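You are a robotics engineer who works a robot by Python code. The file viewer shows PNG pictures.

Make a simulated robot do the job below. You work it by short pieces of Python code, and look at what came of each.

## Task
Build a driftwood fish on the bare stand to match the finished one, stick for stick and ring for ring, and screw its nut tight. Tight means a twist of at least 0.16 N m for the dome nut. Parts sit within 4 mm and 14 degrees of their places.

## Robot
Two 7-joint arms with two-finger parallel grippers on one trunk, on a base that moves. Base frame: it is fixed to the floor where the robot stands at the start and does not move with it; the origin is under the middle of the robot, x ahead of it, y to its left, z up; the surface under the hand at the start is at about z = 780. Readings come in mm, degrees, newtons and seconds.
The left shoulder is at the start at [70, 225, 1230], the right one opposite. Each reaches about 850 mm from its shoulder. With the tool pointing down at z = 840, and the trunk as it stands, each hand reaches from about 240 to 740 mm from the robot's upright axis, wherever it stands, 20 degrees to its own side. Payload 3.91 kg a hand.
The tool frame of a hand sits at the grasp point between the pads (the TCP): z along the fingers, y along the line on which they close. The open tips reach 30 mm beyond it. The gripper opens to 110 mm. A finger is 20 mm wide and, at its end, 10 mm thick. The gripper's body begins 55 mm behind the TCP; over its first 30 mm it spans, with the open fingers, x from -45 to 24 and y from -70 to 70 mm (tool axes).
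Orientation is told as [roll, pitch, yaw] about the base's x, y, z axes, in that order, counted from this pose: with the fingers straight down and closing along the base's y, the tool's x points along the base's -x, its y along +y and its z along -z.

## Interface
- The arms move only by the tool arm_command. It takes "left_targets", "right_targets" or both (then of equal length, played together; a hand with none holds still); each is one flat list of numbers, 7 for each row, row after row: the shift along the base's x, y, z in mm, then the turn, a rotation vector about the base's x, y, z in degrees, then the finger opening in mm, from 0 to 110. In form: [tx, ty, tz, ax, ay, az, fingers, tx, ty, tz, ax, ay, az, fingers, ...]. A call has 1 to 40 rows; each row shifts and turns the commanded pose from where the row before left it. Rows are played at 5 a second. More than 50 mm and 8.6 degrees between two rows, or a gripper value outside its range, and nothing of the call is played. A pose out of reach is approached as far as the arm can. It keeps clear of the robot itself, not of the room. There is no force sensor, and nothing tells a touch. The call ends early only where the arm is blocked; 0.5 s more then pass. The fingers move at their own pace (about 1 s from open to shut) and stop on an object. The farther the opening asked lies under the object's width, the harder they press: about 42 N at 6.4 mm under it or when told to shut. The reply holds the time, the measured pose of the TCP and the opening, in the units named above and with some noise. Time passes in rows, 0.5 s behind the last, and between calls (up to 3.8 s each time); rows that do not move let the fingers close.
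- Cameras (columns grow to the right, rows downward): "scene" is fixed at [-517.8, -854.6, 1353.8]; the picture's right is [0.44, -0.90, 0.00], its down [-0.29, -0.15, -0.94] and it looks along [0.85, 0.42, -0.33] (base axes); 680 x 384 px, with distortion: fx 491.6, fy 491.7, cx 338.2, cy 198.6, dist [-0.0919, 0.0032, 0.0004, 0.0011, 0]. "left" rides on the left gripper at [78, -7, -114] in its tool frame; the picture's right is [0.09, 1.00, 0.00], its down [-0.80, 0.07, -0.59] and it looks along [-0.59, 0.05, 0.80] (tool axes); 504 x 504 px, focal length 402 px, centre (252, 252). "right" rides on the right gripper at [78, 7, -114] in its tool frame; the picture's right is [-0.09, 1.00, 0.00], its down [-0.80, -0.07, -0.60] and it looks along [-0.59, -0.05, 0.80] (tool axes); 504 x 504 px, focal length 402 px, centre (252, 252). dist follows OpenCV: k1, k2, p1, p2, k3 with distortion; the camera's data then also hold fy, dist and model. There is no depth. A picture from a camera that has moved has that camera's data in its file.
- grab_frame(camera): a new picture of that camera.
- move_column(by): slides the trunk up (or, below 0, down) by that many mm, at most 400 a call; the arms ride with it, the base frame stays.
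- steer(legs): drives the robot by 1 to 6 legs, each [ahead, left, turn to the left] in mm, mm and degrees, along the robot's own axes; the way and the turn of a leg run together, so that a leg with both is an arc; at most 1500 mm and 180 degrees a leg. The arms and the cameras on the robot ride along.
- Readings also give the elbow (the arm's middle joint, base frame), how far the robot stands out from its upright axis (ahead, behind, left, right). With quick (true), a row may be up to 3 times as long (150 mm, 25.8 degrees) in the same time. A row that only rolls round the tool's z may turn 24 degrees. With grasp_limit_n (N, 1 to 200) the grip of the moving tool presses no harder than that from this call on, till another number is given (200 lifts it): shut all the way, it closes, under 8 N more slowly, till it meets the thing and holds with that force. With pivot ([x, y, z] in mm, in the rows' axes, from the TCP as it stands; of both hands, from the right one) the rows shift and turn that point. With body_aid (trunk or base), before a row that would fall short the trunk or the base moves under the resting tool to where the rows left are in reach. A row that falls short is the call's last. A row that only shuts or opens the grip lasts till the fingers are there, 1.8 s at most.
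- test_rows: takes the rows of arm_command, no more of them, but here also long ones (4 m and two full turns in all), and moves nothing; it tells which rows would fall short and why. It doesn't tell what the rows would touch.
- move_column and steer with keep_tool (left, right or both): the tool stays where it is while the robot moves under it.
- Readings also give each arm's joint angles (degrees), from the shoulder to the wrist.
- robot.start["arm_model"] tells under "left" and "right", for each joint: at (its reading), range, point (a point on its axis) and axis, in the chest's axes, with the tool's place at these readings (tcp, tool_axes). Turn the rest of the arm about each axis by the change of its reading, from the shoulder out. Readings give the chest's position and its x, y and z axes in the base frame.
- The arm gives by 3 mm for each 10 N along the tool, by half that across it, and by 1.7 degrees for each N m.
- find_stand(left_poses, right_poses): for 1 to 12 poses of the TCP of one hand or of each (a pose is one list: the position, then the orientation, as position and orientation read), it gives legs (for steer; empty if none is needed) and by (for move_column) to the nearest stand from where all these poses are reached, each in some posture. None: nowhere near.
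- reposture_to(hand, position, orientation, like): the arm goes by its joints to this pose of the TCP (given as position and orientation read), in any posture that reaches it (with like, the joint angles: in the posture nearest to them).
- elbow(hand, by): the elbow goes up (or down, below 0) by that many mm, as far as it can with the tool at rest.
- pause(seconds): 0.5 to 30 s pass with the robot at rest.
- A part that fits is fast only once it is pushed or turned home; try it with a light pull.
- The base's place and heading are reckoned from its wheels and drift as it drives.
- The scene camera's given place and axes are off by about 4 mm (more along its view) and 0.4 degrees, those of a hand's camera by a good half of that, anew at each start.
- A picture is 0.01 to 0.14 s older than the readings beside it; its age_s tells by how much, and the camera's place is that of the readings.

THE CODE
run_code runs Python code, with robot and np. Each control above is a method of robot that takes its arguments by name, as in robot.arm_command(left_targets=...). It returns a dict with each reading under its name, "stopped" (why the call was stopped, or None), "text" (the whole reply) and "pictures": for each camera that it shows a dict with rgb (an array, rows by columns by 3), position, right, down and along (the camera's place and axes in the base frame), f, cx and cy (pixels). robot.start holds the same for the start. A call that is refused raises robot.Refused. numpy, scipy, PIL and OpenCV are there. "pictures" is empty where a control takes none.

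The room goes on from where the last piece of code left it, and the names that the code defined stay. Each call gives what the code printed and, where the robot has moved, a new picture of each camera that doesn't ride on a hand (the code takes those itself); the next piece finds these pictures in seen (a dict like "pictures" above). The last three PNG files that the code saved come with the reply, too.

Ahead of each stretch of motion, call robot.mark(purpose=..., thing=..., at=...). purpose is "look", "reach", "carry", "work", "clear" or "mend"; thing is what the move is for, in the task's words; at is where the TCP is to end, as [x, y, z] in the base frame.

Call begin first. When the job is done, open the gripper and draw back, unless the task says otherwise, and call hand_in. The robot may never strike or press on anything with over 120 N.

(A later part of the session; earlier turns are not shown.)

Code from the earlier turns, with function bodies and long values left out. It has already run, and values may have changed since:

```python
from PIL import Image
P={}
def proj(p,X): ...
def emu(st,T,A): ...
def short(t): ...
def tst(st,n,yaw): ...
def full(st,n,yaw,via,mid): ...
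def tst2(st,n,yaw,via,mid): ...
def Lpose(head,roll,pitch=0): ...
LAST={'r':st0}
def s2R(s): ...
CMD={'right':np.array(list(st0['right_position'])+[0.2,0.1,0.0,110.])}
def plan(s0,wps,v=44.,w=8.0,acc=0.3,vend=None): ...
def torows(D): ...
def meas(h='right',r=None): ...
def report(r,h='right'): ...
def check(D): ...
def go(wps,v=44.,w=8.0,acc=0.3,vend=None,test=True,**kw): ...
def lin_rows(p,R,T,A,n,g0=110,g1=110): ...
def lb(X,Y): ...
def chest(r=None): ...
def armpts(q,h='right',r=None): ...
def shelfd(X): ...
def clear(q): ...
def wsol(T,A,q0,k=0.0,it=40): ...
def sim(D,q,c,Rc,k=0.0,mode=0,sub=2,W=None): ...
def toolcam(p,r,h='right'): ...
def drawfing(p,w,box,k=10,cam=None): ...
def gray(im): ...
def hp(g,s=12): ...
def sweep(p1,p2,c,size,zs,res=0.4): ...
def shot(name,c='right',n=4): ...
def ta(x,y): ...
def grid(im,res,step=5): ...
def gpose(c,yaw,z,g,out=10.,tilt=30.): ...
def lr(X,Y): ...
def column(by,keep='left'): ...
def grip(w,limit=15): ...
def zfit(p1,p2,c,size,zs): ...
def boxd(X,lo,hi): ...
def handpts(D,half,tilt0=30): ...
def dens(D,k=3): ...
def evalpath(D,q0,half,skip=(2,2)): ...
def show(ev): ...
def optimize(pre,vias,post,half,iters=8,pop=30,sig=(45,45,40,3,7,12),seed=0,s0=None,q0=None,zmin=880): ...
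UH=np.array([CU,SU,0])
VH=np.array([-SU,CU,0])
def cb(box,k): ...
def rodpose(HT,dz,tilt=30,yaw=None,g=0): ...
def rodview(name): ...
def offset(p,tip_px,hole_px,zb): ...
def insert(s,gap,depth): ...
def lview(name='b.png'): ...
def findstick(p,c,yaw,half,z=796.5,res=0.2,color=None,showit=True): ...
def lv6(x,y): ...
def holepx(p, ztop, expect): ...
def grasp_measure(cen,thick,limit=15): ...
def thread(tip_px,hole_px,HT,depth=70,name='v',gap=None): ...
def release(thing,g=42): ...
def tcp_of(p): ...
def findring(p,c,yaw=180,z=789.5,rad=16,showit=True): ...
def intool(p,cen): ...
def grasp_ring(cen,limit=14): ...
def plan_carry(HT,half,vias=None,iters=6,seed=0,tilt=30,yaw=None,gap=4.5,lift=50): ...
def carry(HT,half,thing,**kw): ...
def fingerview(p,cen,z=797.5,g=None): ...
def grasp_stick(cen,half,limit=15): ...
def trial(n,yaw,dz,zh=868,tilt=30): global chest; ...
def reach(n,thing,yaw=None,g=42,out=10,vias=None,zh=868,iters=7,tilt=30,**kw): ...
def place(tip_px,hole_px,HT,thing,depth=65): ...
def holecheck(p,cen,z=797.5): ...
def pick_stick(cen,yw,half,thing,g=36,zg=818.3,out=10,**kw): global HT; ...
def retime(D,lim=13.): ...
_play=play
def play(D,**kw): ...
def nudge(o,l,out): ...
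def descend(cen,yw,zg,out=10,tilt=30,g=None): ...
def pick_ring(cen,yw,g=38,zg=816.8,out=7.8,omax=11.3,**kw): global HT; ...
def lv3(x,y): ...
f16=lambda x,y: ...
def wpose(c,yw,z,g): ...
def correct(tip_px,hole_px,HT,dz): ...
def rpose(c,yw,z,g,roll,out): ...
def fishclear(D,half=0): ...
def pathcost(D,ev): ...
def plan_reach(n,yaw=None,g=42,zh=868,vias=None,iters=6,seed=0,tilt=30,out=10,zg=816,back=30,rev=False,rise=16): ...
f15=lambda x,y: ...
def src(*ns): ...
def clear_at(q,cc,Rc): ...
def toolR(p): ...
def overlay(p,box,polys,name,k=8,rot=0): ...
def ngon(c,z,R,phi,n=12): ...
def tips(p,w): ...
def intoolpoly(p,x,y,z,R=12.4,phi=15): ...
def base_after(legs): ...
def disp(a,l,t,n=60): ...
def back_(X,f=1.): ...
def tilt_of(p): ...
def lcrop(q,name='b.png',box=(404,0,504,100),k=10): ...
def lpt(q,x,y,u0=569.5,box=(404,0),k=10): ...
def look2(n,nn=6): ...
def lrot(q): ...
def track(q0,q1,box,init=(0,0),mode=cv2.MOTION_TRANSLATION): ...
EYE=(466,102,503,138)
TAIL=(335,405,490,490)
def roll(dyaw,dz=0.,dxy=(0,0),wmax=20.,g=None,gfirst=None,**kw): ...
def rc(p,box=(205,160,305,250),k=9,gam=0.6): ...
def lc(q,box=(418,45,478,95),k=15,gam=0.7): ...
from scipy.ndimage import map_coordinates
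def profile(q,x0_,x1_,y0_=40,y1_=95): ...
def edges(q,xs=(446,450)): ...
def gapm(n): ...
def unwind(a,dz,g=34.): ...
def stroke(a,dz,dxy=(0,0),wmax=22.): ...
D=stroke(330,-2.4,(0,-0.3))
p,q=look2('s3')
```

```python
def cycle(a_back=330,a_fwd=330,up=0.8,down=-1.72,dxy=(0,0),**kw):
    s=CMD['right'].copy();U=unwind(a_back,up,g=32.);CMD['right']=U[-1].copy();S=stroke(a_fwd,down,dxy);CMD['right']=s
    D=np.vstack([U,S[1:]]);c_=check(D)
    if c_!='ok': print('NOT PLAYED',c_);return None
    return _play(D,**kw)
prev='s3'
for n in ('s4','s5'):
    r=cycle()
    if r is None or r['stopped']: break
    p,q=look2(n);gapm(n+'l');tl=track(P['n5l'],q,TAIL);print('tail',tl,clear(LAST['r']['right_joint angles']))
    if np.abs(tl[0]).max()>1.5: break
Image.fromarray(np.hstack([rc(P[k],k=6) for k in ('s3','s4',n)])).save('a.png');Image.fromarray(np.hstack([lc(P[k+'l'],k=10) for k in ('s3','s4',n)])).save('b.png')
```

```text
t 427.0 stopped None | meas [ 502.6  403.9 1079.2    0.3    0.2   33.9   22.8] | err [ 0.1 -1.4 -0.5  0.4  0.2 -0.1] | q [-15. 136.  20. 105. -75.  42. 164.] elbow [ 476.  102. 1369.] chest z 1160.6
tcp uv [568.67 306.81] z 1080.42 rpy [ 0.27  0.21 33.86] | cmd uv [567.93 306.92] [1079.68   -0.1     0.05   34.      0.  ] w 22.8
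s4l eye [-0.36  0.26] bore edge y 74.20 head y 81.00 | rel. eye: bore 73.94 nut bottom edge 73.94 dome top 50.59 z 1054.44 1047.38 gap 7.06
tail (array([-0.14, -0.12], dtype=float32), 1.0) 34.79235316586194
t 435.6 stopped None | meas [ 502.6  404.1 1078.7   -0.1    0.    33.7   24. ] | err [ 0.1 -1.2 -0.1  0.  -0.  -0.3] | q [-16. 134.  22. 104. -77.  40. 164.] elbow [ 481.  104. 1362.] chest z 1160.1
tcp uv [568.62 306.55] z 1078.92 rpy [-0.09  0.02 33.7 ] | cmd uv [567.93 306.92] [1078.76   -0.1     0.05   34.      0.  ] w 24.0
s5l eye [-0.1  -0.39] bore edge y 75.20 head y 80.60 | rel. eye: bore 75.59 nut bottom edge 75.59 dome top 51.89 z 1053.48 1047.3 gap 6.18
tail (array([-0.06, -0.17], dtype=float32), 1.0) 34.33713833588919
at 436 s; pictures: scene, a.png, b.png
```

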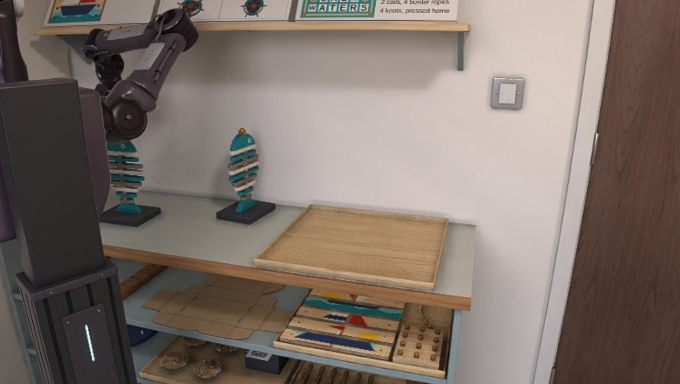

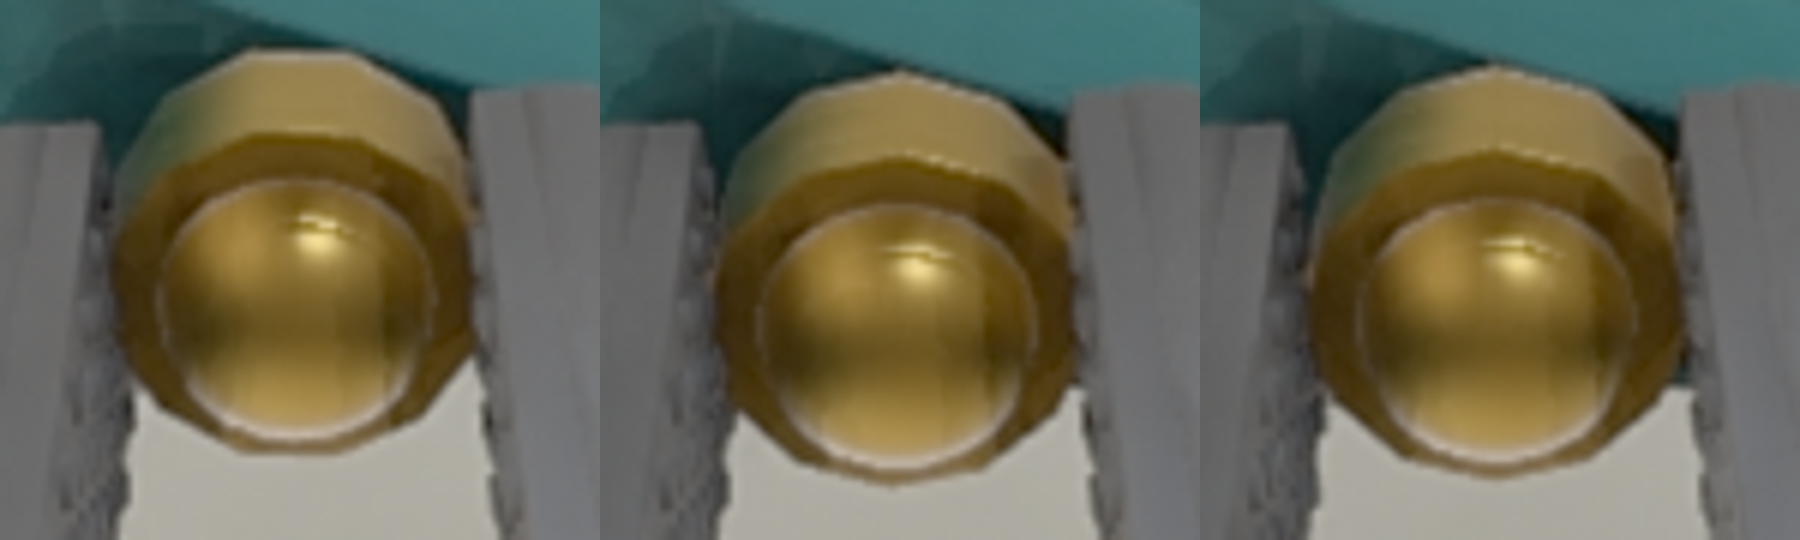

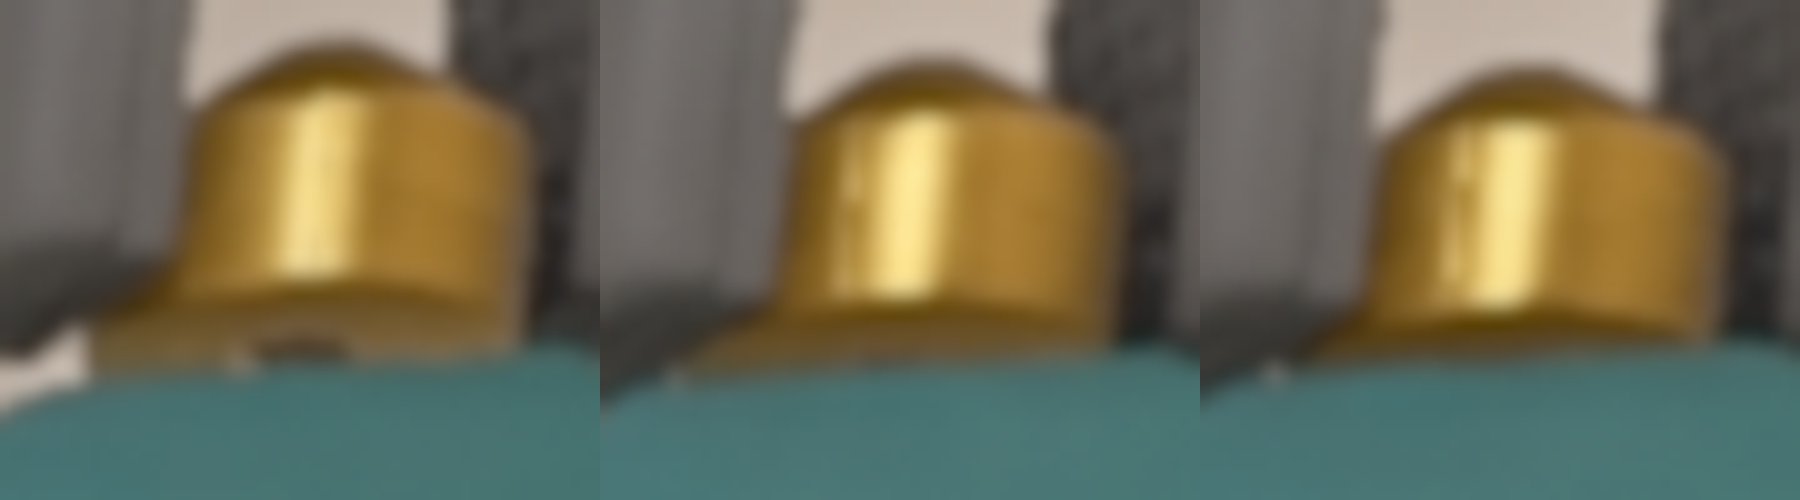

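```python
def cycle(a_back=330,a_fwd=330,up=0.8,down=-1.72,dxy=(0,0),g=31.,**kw):
    s=CMD['right'].copy();U=unwind(a_back,up,g=g);CMD['right']=U[-1].copy();S=stroke(a_fwd,down,dxy);CMD['right']=s
    D=np.vstack([U,S[1:]]);c_=check(D)
    if c_!='ok': print('NOT PLAYED',c_);return None
    return _play(D,**kw)
r=cycle(up=2.0,down=-1.3,grasp_limit_n=7)
n='s6';p,q=look2(n);gapm(n+'l');print('tail',track(P['n5l'],q,TAIL),clear(LAST['r']['right_joint angles']))
Image.fromarray(np.hstack([rc(P[k],k=6) for k in ('s3','s5',n)])).save('a.png');Image.fromarray(np.hstack([lc(P[k+'l'],k=10) for k in ('s4','s5',n)])).save('b.png')
```

```text
t 445.6 stopped None | meas [ 502.1  403.6 1079.7    0.2    0.3   34.    24.7] | err [-0.4 -1.7  0.2  0.3  0.2  0. ] | q [-16. 134.  22. 104. -77.  41. 163.] elbow [ 480.  101. 1363.] chest z 1160.3
tcp uv [568.53 305.89] z 1078.43 rpy [ 0.13  0.21 34.02] | cmd uv [567.93 306.92] [1079.46   -0.1     0.05   34.      0.  ] w 24.7
s6l eye [ 0.57 -0.  ] bore edge y 76.30 head y 80.65 | rel. eye: bore 76.30 nut bottom edge 76.35 dome top 53.00 z 1052.99 1047.46 gap 5.53
tail (array([ 0.48, -0.15], dtype=float32), 0.999) 34.72922611594477
at 446 s; pictures: scene, a.png, b.png
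```

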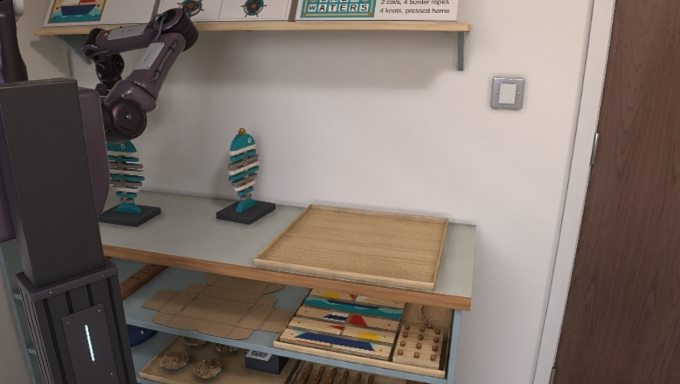

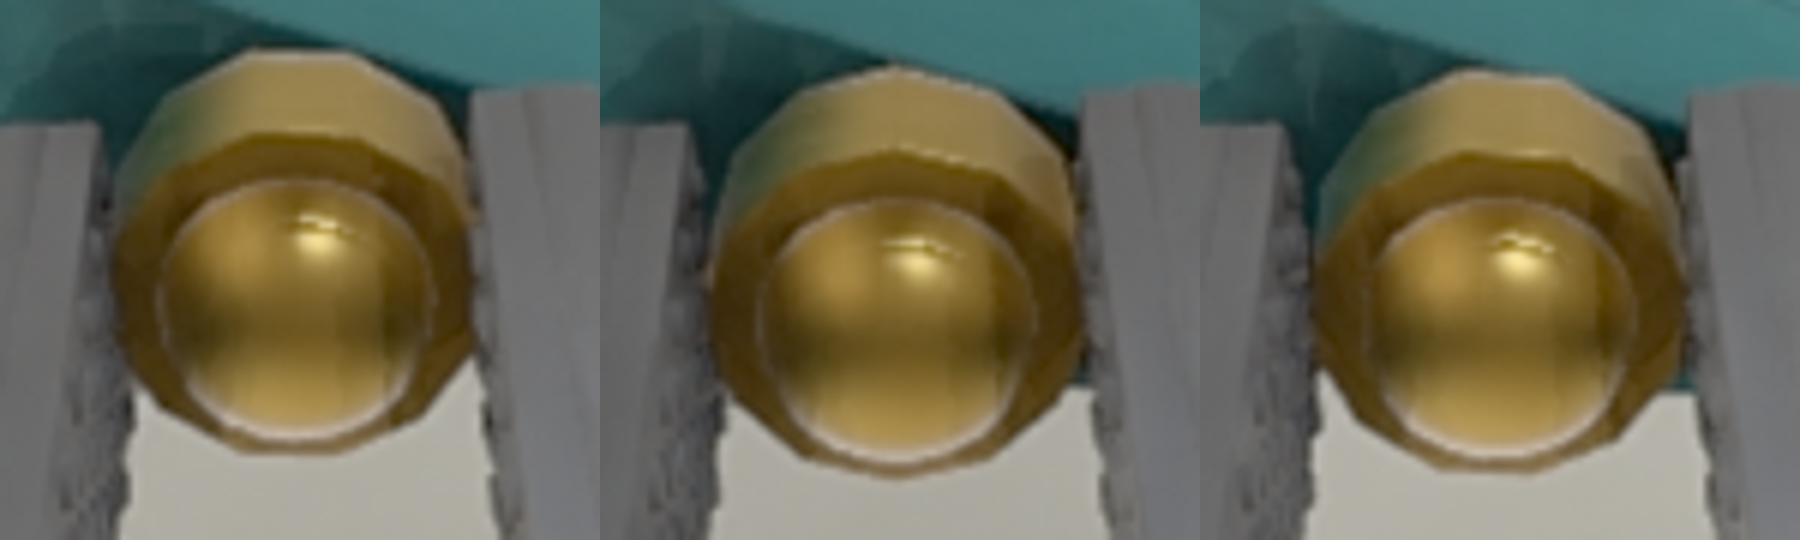

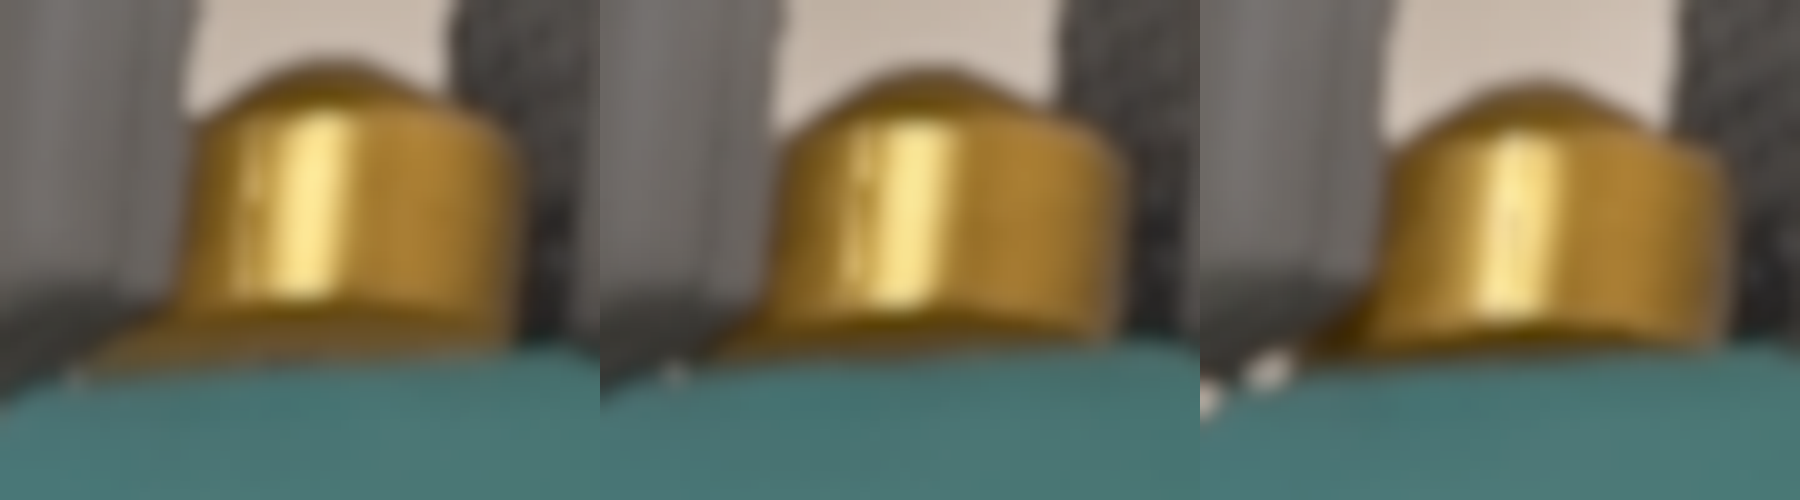

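```python
def cycle(a_back=330,a_fwd=330,up=0.8,down=-1.72,dxy=(0,0),g=31.,**kw):
    s=CMD['right'].copy();U=unwind(a_back,up,g=g);f=np.clip((np.arange(len(U))-1)/4.,0,1);U[:,:3]+=f[:,None]*(dxy[0]*UH+dxy[1]*VH)
    CMD['right']=U[-1].copy();S=stroke(a_fwd,down);CMD['right']=s
    D=np.vstack([U,S[1:]]);c_=check(D)
    if c_!='ok': print('NOT PLAYED',c_);return None
    return _play(D,**kw)
def after(n,prevs):
    p,q=look2(n);gapm(n+'l');print('tail',track(P['n5l'],q,TAIL),'left stick ends',track(P['n5l'],q,(300,205,345,320)),'plate corner',track(P['n5l'],q,(255,470,300,503)))
    Image.fromarray(np.hstack([rc(P[k],k=6) for k in prevs+(n,)])).save('a.png');Image.fromarray(np.hstack([lc(P[k+'l'],k=10) for k in prevs+(n,)])).save('b.png')
r=cycle(up=0.9,down=-1.1,dxy=(0.6,0.2));after('s7',('s5','s6'))
```

```text
t 454.9 stopped None | meas [ 502.7  404.9 1078.6    0.1    0.2   34.3   24.7] | err [-0.3 -0.7 -0.7  0.2  0.2  0.3] | q [-16. 135.  21. 104. -76.  41. 163.] elbow [ 481.  103. 1366.] chest z 1160.3
tcp uv [568.52 307.94] z 1078.11 rpy [ 0.08  0.23 34.3 ] | cmd uv [568.53 307.12] [1079.26   -0.1     0.05   34.      0.  ] w 24.7
s7l eye [ 0.08 -0.  ] bore edge y 76.30 head y 80.70 | rel. eye: bore 76.30 nut bottom edge 76.35 dome top 53.15 z 1052.95 1047.39 gap 5.56
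tail (array([ 0.03, -0.04], dtype=float32), 0.999) left stick ends (array([ 0.34, -0.11], dtype=float32), 0.996) plate corner (array([-0.27,  0.01], dtype=float32), 0.995)
at 455 s; pictures: scene, a.png, b.png
```

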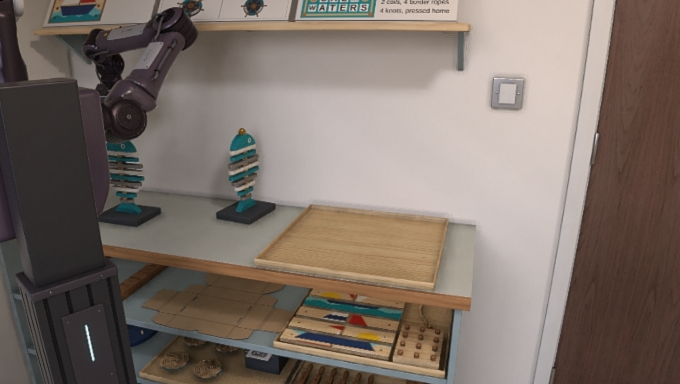

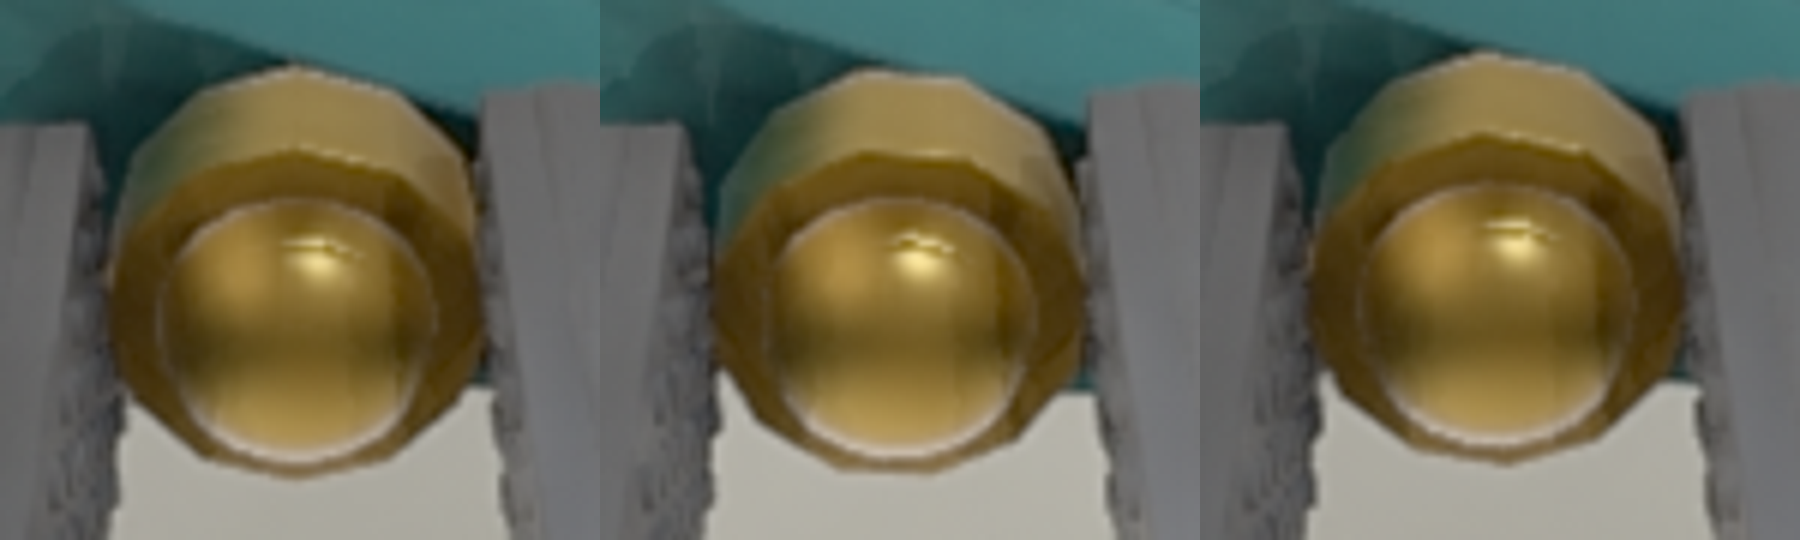

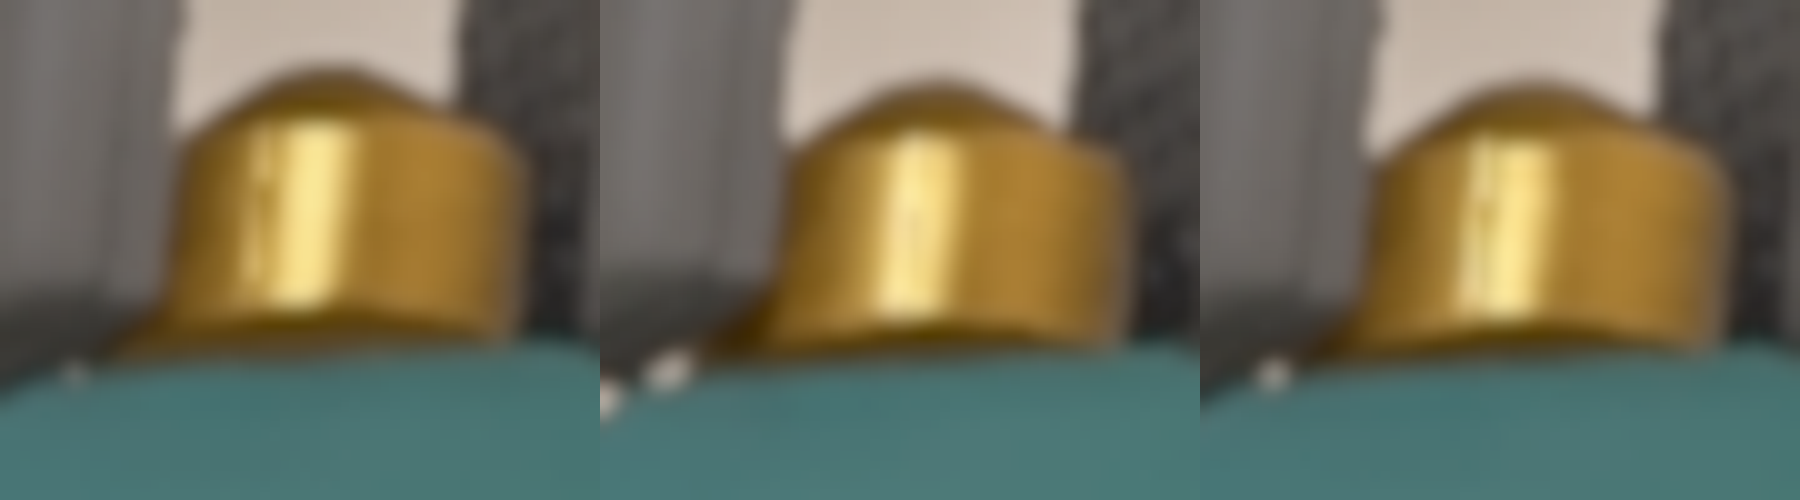

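```python
U=unwind(180,0.3,g=31.);o=U[-1].copy();o[6]=0;D=np.vstack([U,o]);print(check(D));_play(D,grasp_limit_n=18)
after('t0',('s6','s7'))
def nutang(p):
    # angle of the nut's corners about the tool axis (mod 30), from the outline of its lower edge on the camera's side
    R=toolR(p);T=tcp_of(p);img=p['rgb'].astype(np.float32);ch=img[...,0]-img[...,2]
    best=[]
    A=np.arange(-62,62.1,1.);rr=np.arange(9,16,0.05);out=[]
    for a in A:
        X=np.c_[rr*np.cos(np.radians(a)),rr*np.sin(np.radians(a)),np.full(len(rr),31.2)]@R.T+T
        uvp=np.array([proj(p,x) for x in X]);v=map_coordinates(ch,[uvp[:,1],uvp[:,0]],order=3)
        out.append(rr[np.argmin(np.gradient(v))])
    r_=np.array(out);a=np.radians(A);M=np.c_[np.ones(len(a)),np.cos(a),np.sin(a),np.cos(2*a),np.cos(12*a),np.sin(12*a)]
    w=np.ones(len(a))
    for i in range(4):
        k=np.linalg.lstsq(M*w[:,None],r_*w,rcond=None)[0];w=1/np.sqrt(1+((r_-M@k)/0.1)**2)
    ph=np.degrees(np.arctan2(k[5],k[4]))/12;yaw=tilt_of(p)[2]
    return 'in tool %.1f (amp %.2f) in room %.1f'%(ph,np.hypot(k[4],k[5]),(yaw-ph)%30)
for n in ('n7','s1','s2','u1','s3','s4','s5','s6','s7','t0'): print(n,nutang(P[n]),tilt_of(P[n])[2])
```

```text
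ok
t 458.9 stopped None | meas [ 502.3  404.9 1078.8    0.2   -0.2  214.1   24.2] | err [-0.7 -0.7 -0.8  0.3 -0.2  0.1] | q [-14. 138.  17. 105. -71.  44. -15.] elbow [ 466.  106. 1378.] chest z 1160.4
tcp uv [568.42 307.91] z 1079.61 rpy [   0.12   -0.22 -145.88] | cmd uv [568.53 307.12] [1079.56   -0.1     0.05  214.      0.  ] w 24.2
t0l eye [0.23 0.25] bore edge y 76.40 head y 81.20 | rel. eye: bore 76.15 nut bottom edge 76.25 dome top 53.20 z 1053.13 1047.32 gap 5.81
tail (array([0.38, 0.01], dtype=float32), 0.999) left stick ends (array([0.6 , 0.07], dtype=float32), 0.999) plate corner (array([ 0.19, -0.3 ], dtype=float32), 0.997)
n7 in tool -14.4 (amp 0.21) in room 24.6 -79.76
s1 in tool 9.2 (amp 0.20) in room 0.9 -169.9
s2 in tool -2.6 (amp 0.03) in room 12.5 39.86
u1 in tool 0.4 (amp 0.19) in room 3.7 4.06
s3 in tool -6.7 (amp 0.37) in room 10.6 33.95
s4 in tool 7.3 (amp 0.17) in room 26.6 33.86
s5 in tool 5.1 (amp 0.16) in room 28.6 33.7
s6 in tool -6.9 (amp 0.13) in room 10.9 34.02
s7 in tool -3.0 (amp 0.31) in room 7.3 34.3
t0 in tool -1.6 (amp 0.19) in room 5.7 -145.88
at 459 s; pictures: scene, a.png, b.png
```

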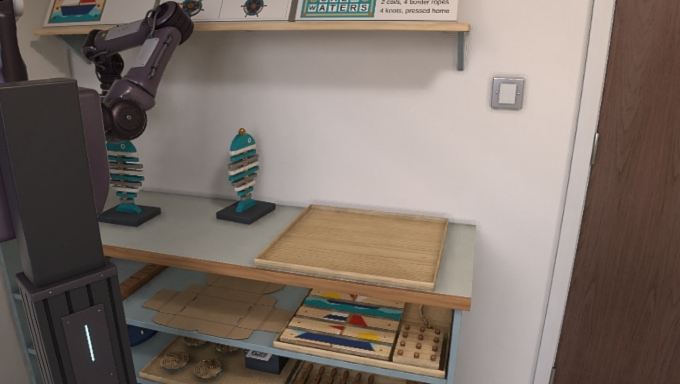

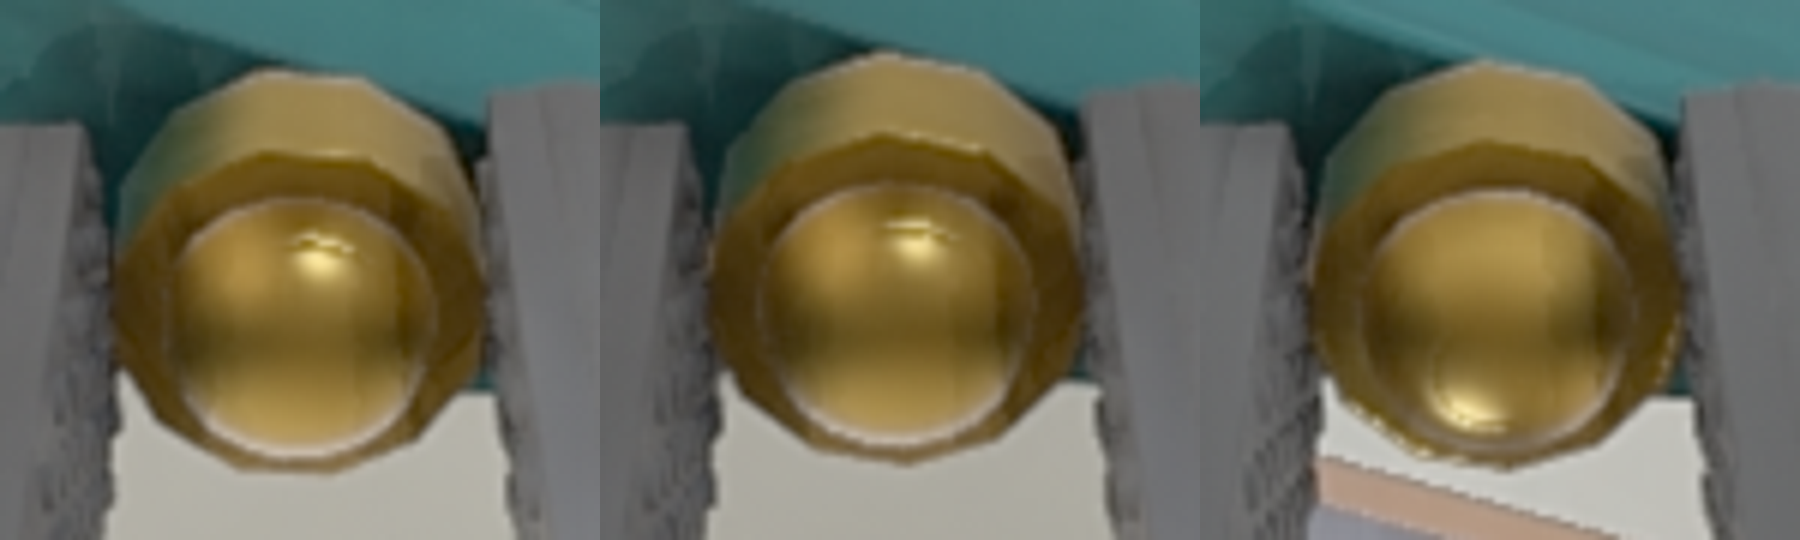

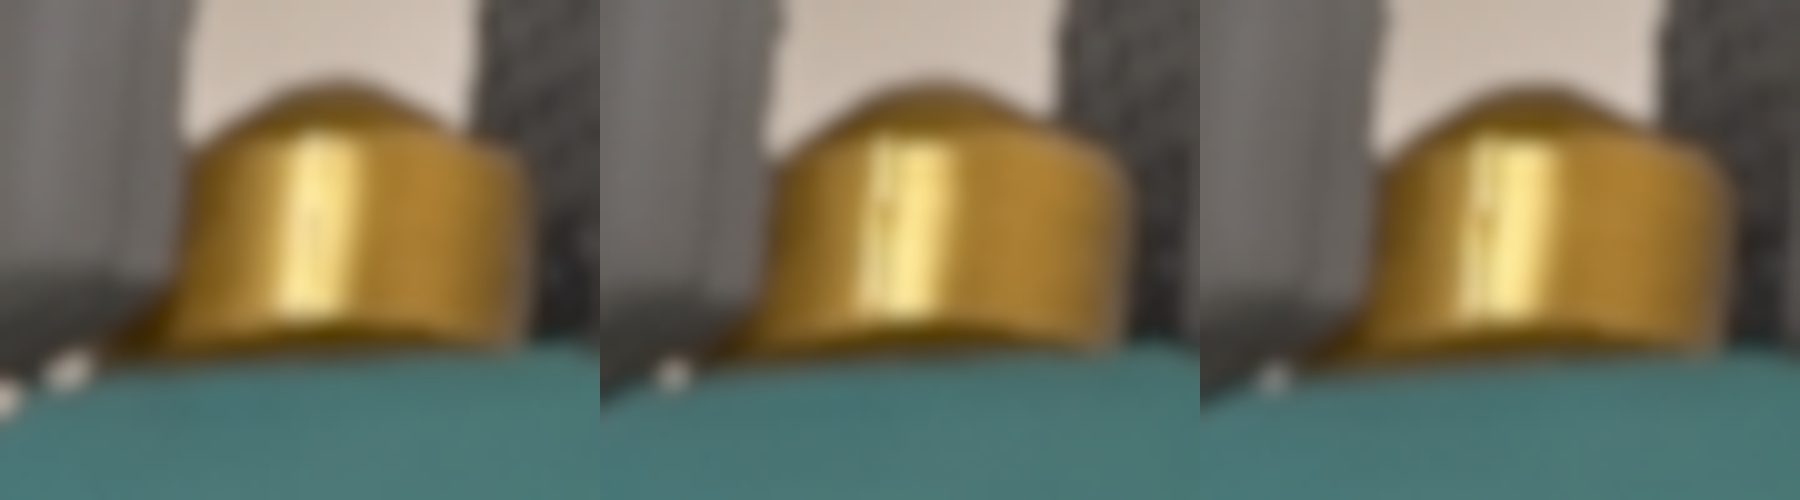

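```python
D=roll(-12,-0.5,wmax=4);_play(D)
after('t1',('s7','t0'));print(nutang(P['t1']),'lag',round(tilt_of(P['t1'])[2]%360-CMD['right'][5],2))
```

```text
t 460.0 stopped None | meas [ 502.7  404.9 1078.5   -0.1   -0.1  202.1   23.7] | err [-0.3 -0.7 -0.6  0.  -0.2  0.1] | q [-14. 137.  18. 105. -73.  43.  -4.] elbow [ 472.  102. 1376.] chest z 1160.4
tcp uv [568.54 306.97] z 1080.01 rpy [  -0.09   -0.13 -157.87] | cmd uv [568.53 307.12] [1079.06   -0.1     0.05  202.      0.  ] w 23.7
t1l eye [0.05 0.34] bore edge y 76.70 head y 81.15 | rel. eye: bore 76.36 nut bottom edge 76.51 dome top 53.11 z 1052.9 1047.31 gap 5.59
tail (array([ 0.1 , -0.03], dtype=float32), 0.999) left stick ends (array([0.49, 0.1 ], dtype=float32), 0.998) plate corner (array([-0.  , -0.18], dtype=float32), 0.996)
in tool -12.5 (amp 0.18) in room 4.6 lag 0.13
at 460 s; pictures: scene, a.png, b.png
```

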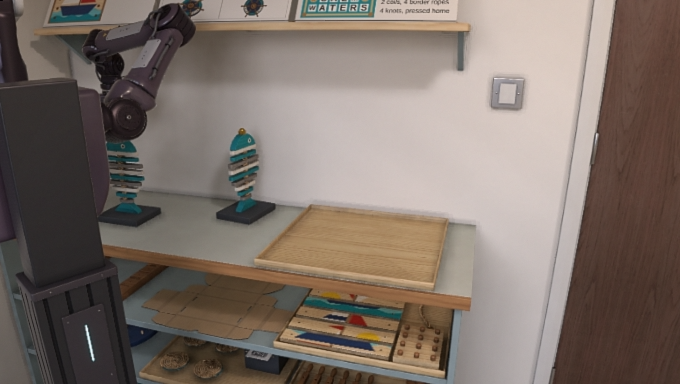

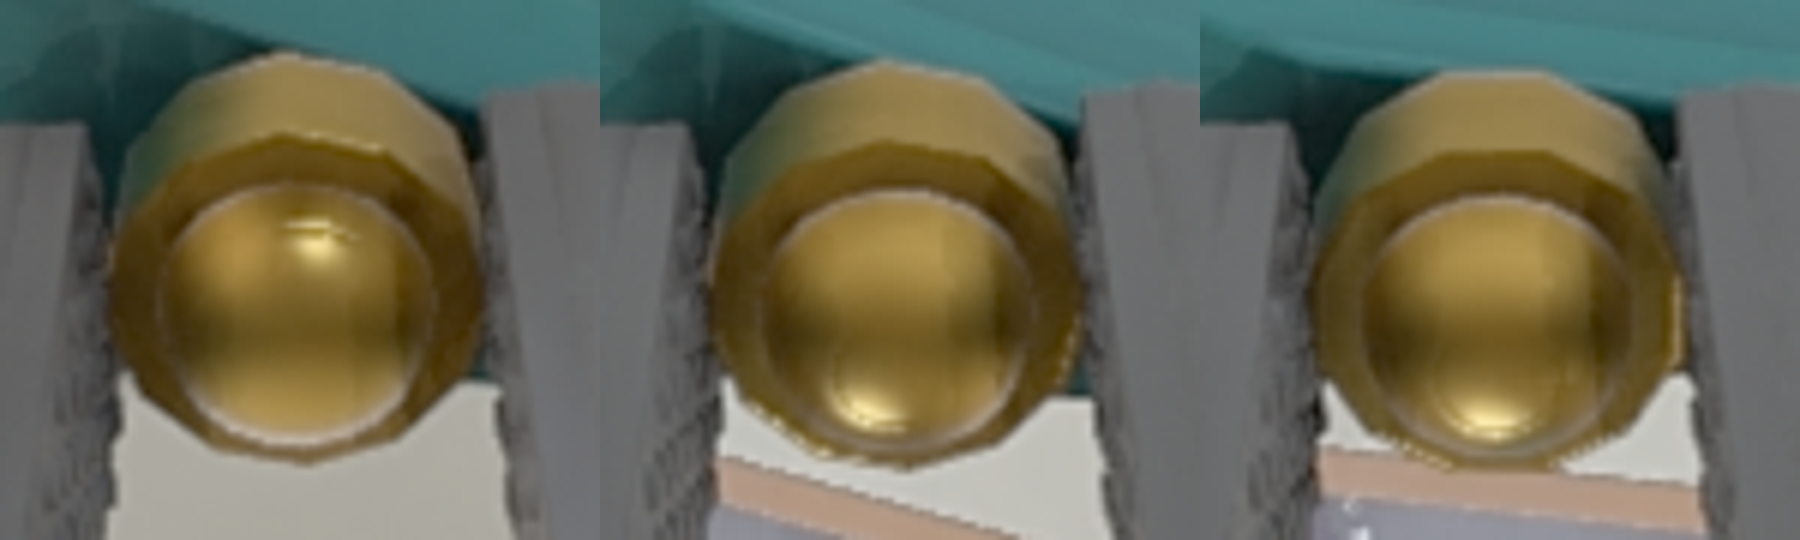

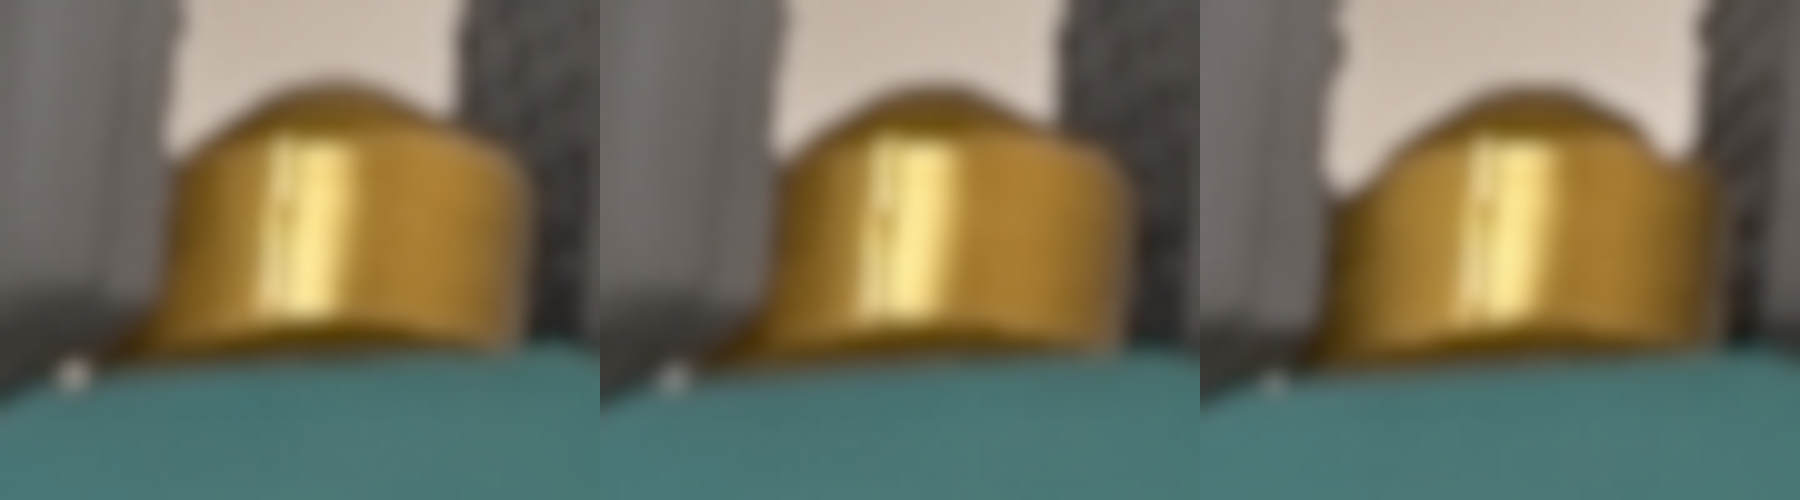

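```python
D=roll(-7,0,wmax=4);_play(D)
after('t2',('t0','t1'));print(nutang(P['t2']),'lag',round(tilt_of(P['t2'])[2]%360-CMD['right'][5],2),LAST['r']['right_joint angles'])
```

```text
t 461.6 stopped None | meas [ 502.8  404.8 1078.4    0.     0.   195.    22.8] | err [-0.2 -0.8 -0.7  0.1 -0.   0. ] | q [-15. 137.  19. 105. -74.  42.   3.] elbow [ 473.  101. 1373.] chest z 1160.4
tcp uv [569.66 306.52] z 1079.05 rpy [  -0.08   -0.08 -165.08] | cmd uv [568.53 307.12] [1079.06   -0.1     0.05  195.      0.  ] w 22.8
t2l eye [-0.32 -0.05] bore edge y 76.30 head y 80.55 | rel. eye: bore 76.35 nut bottom edge 76.35 dome top 53.10 z 1052.89 1047.43 gap 5.47
tail (array([-0.24, -0.04], dtype=float32), 0.999) left stick ends (array([-0.05, -0.05], dtype=float32), 0.997) plate corner (array([-0.59,  0.34], dtype=float32), 0.994)
in tool 13.7 (amp 0.15) in room 1.2 lag -0.08 [-14.7, 136.6, 19.0, 104.9, -73.7, 42.1, 3.4]
at 462 s; pictures: scene, a.png, b.png
```

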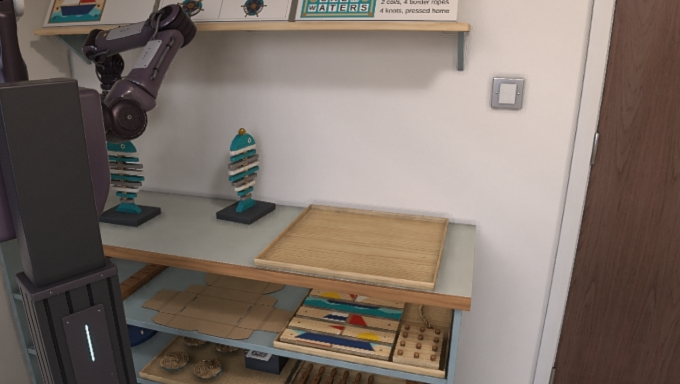

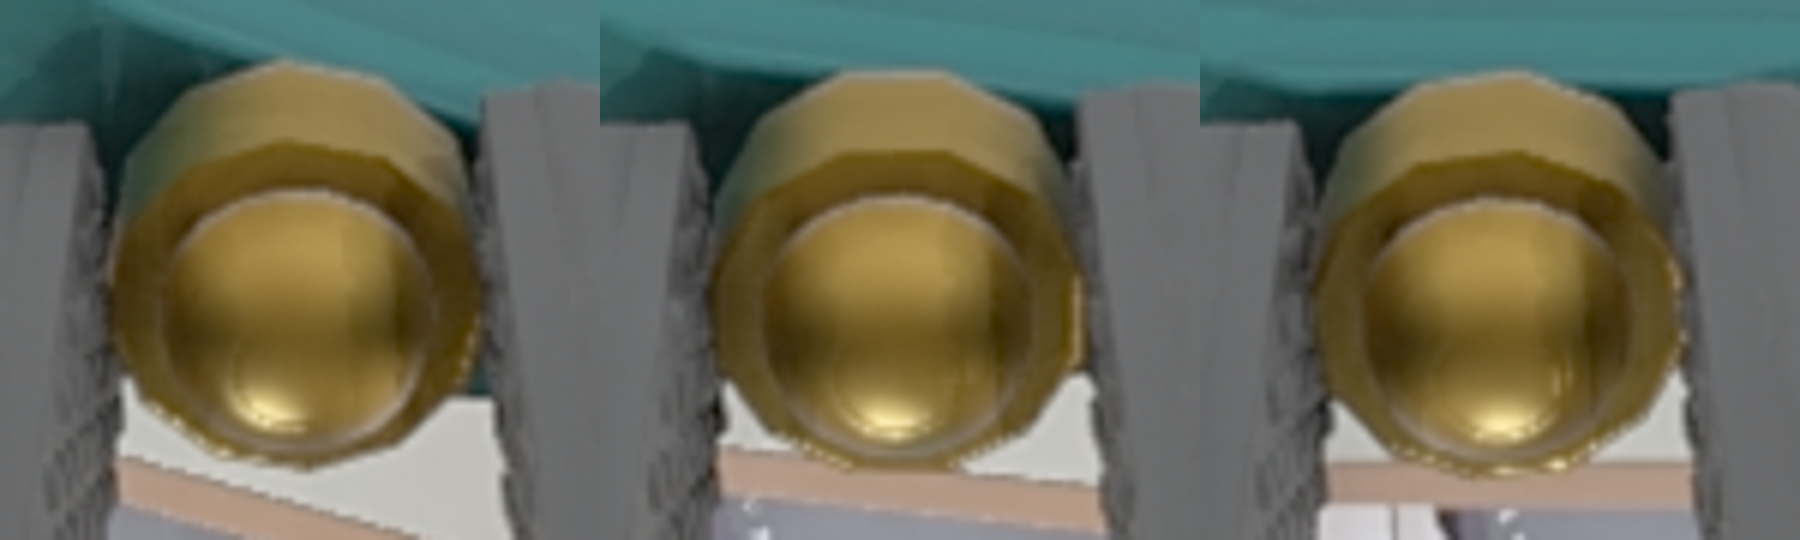

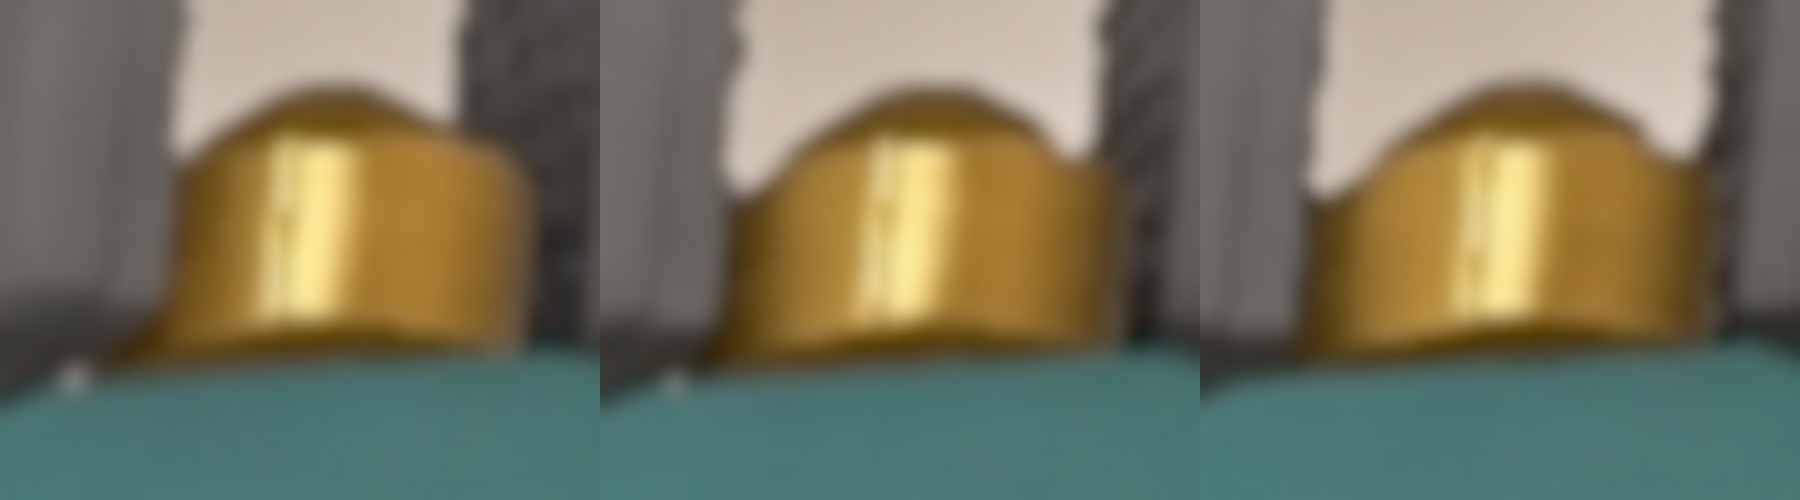

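```python
D=roll(-9,0,wmax=4);_play(D)
after('t3',('t1','t2'));print(nutang(P['t3']),'lag',round(tilt_of(P['t3'])[2]%360-CMD['right'][5],2),LAST['r']['right_joint angles'])
```

```text
t 463.2 stopped None | meas [ 503.   404.8 1078.9    0.    -0.1  186.3   22.6] | err [-0.  -0.8 -0.2  0.1 -0.2  0.3] | q [-15. 136.  20. 105. -75.  42.  12.] elbow [ 476.  108. 1370.] chest z 1161.3
tcp uv [568.37 307.17] z 1078.76 rpy [  -0.06   -0.16 -173.51] | cmd uv [568.53 307.12] [1079.06   -0.1     0.05  186.      0.  ] w 22.6
t3l eye [-0.59  0.42] bore edge y 77.25 head y 78.05 | rel. eye: bore 76.83 nut bottom edge 76.83 dome top 53.28 z 1052.8 1049.44 gap 3.37
tail (array([-0.25, -0.02], dtype=float32), 0.999) left stick ends (array([0.12, 0.18], dtype=float32), 0.996) plate corner (array([-0.33,  0.1 ], dtype=float32), 0.994)
in tool 2.8 (amp 0.07) in room 3.7 lag 0.49 [-15.3, 136.1, 19.9, 104.6, -74.7, 41.8, 11.5]
at 463 s; pictures: scene, a.png, b.png
```

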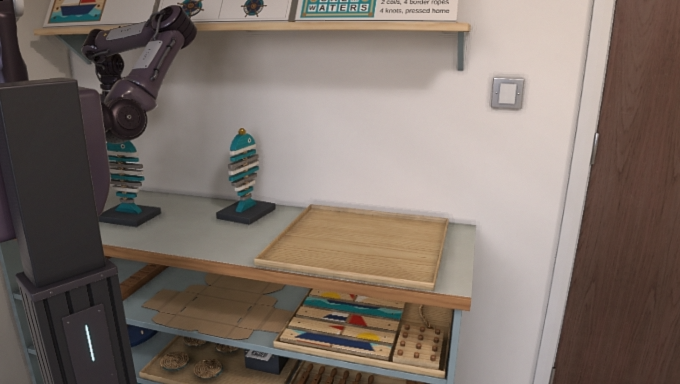

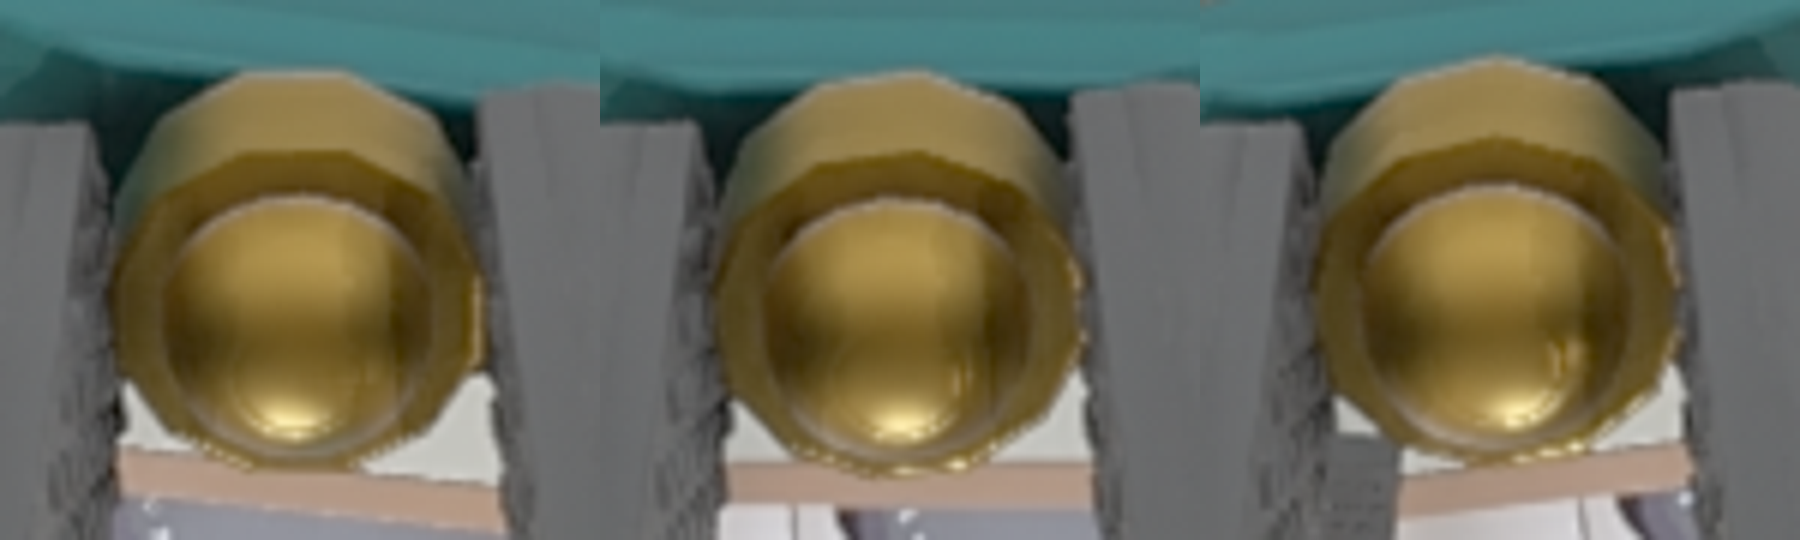

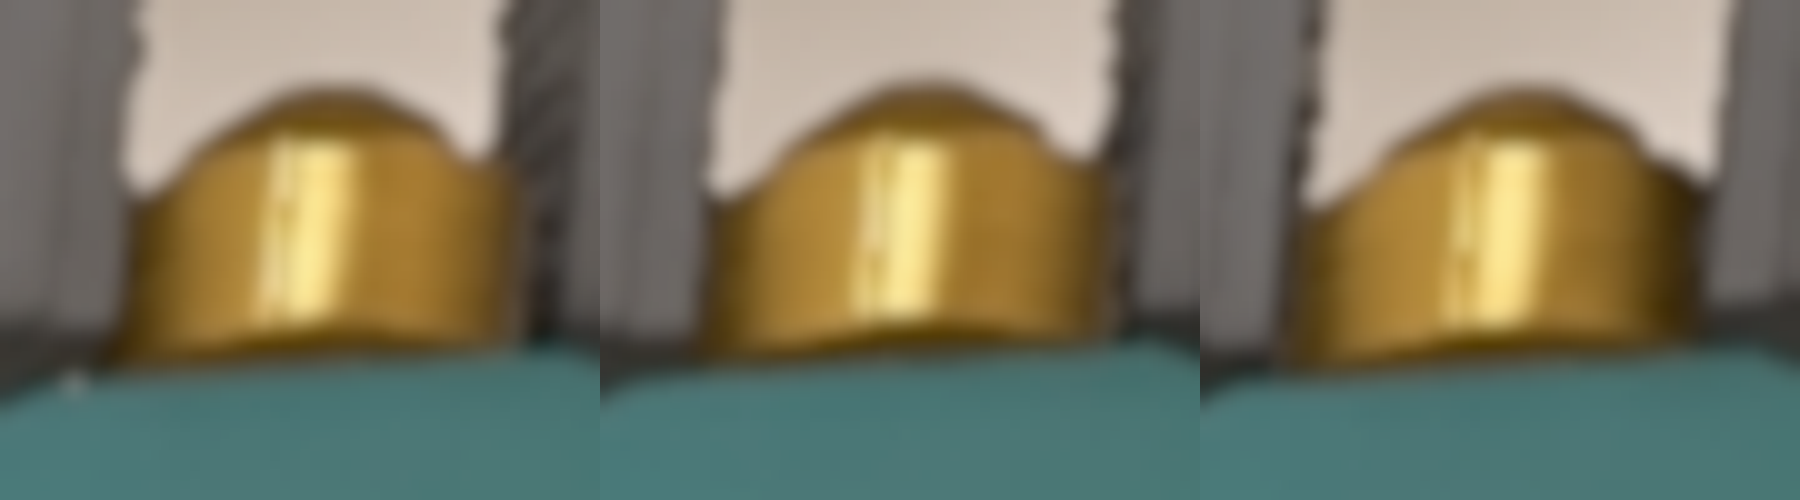

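```python
D=roll(-8,0,wmax=3);_play(D)
after('t4',('t2','t3'));print(nutang(P['t4']),'lag',round(tilt_of(P['t4'])[2]%360-CMD['right'][5],2),LAST['r']['right_joint angles'])
```

```text
t 465.0 stopped None | meas [ 503.4  404.2 1079.     0.1   -0.1  178.6   23.5] | err [ 0.4 -1.4 -0.1  0.2 -0.2  0.6] | q [-16. 136.  21. 104. -76.  41.  19.] elbow [ 475.  107. 1365.] chest z 1160.6
tcp uv [569.59 306.69] z 1078.13 rpy [  0.19  -0.08 178.61] | cmd uv [568.53 307.12] [1079.06   -0.1     0.05  178.      0.  ] w 23.5
t4l eye [ 0.07 -0.73] bore edge y 75.55 head y 80.15 | rel. eye: bore 76.28 nut bottom edge 76.33 dome top 52.98 z 1052.97 1047.28 gap 5.68
tail (array([-0.01, -0.17], dtype=float32), 0.999) left stick ends (array([ 0.08, -0.38], dtype=float32), 0.995) plate corner (array([-0.63,  0.35], dtype=float32), 0.993)
in tool -2.7 (amp 0.16) in room 1.3 lag 0.61 [-15.6, 135.6, 20.7, 104.5, -75.7, 41.4, 19.1]
at 465 s; pictures: scene, a.png, b.png
```

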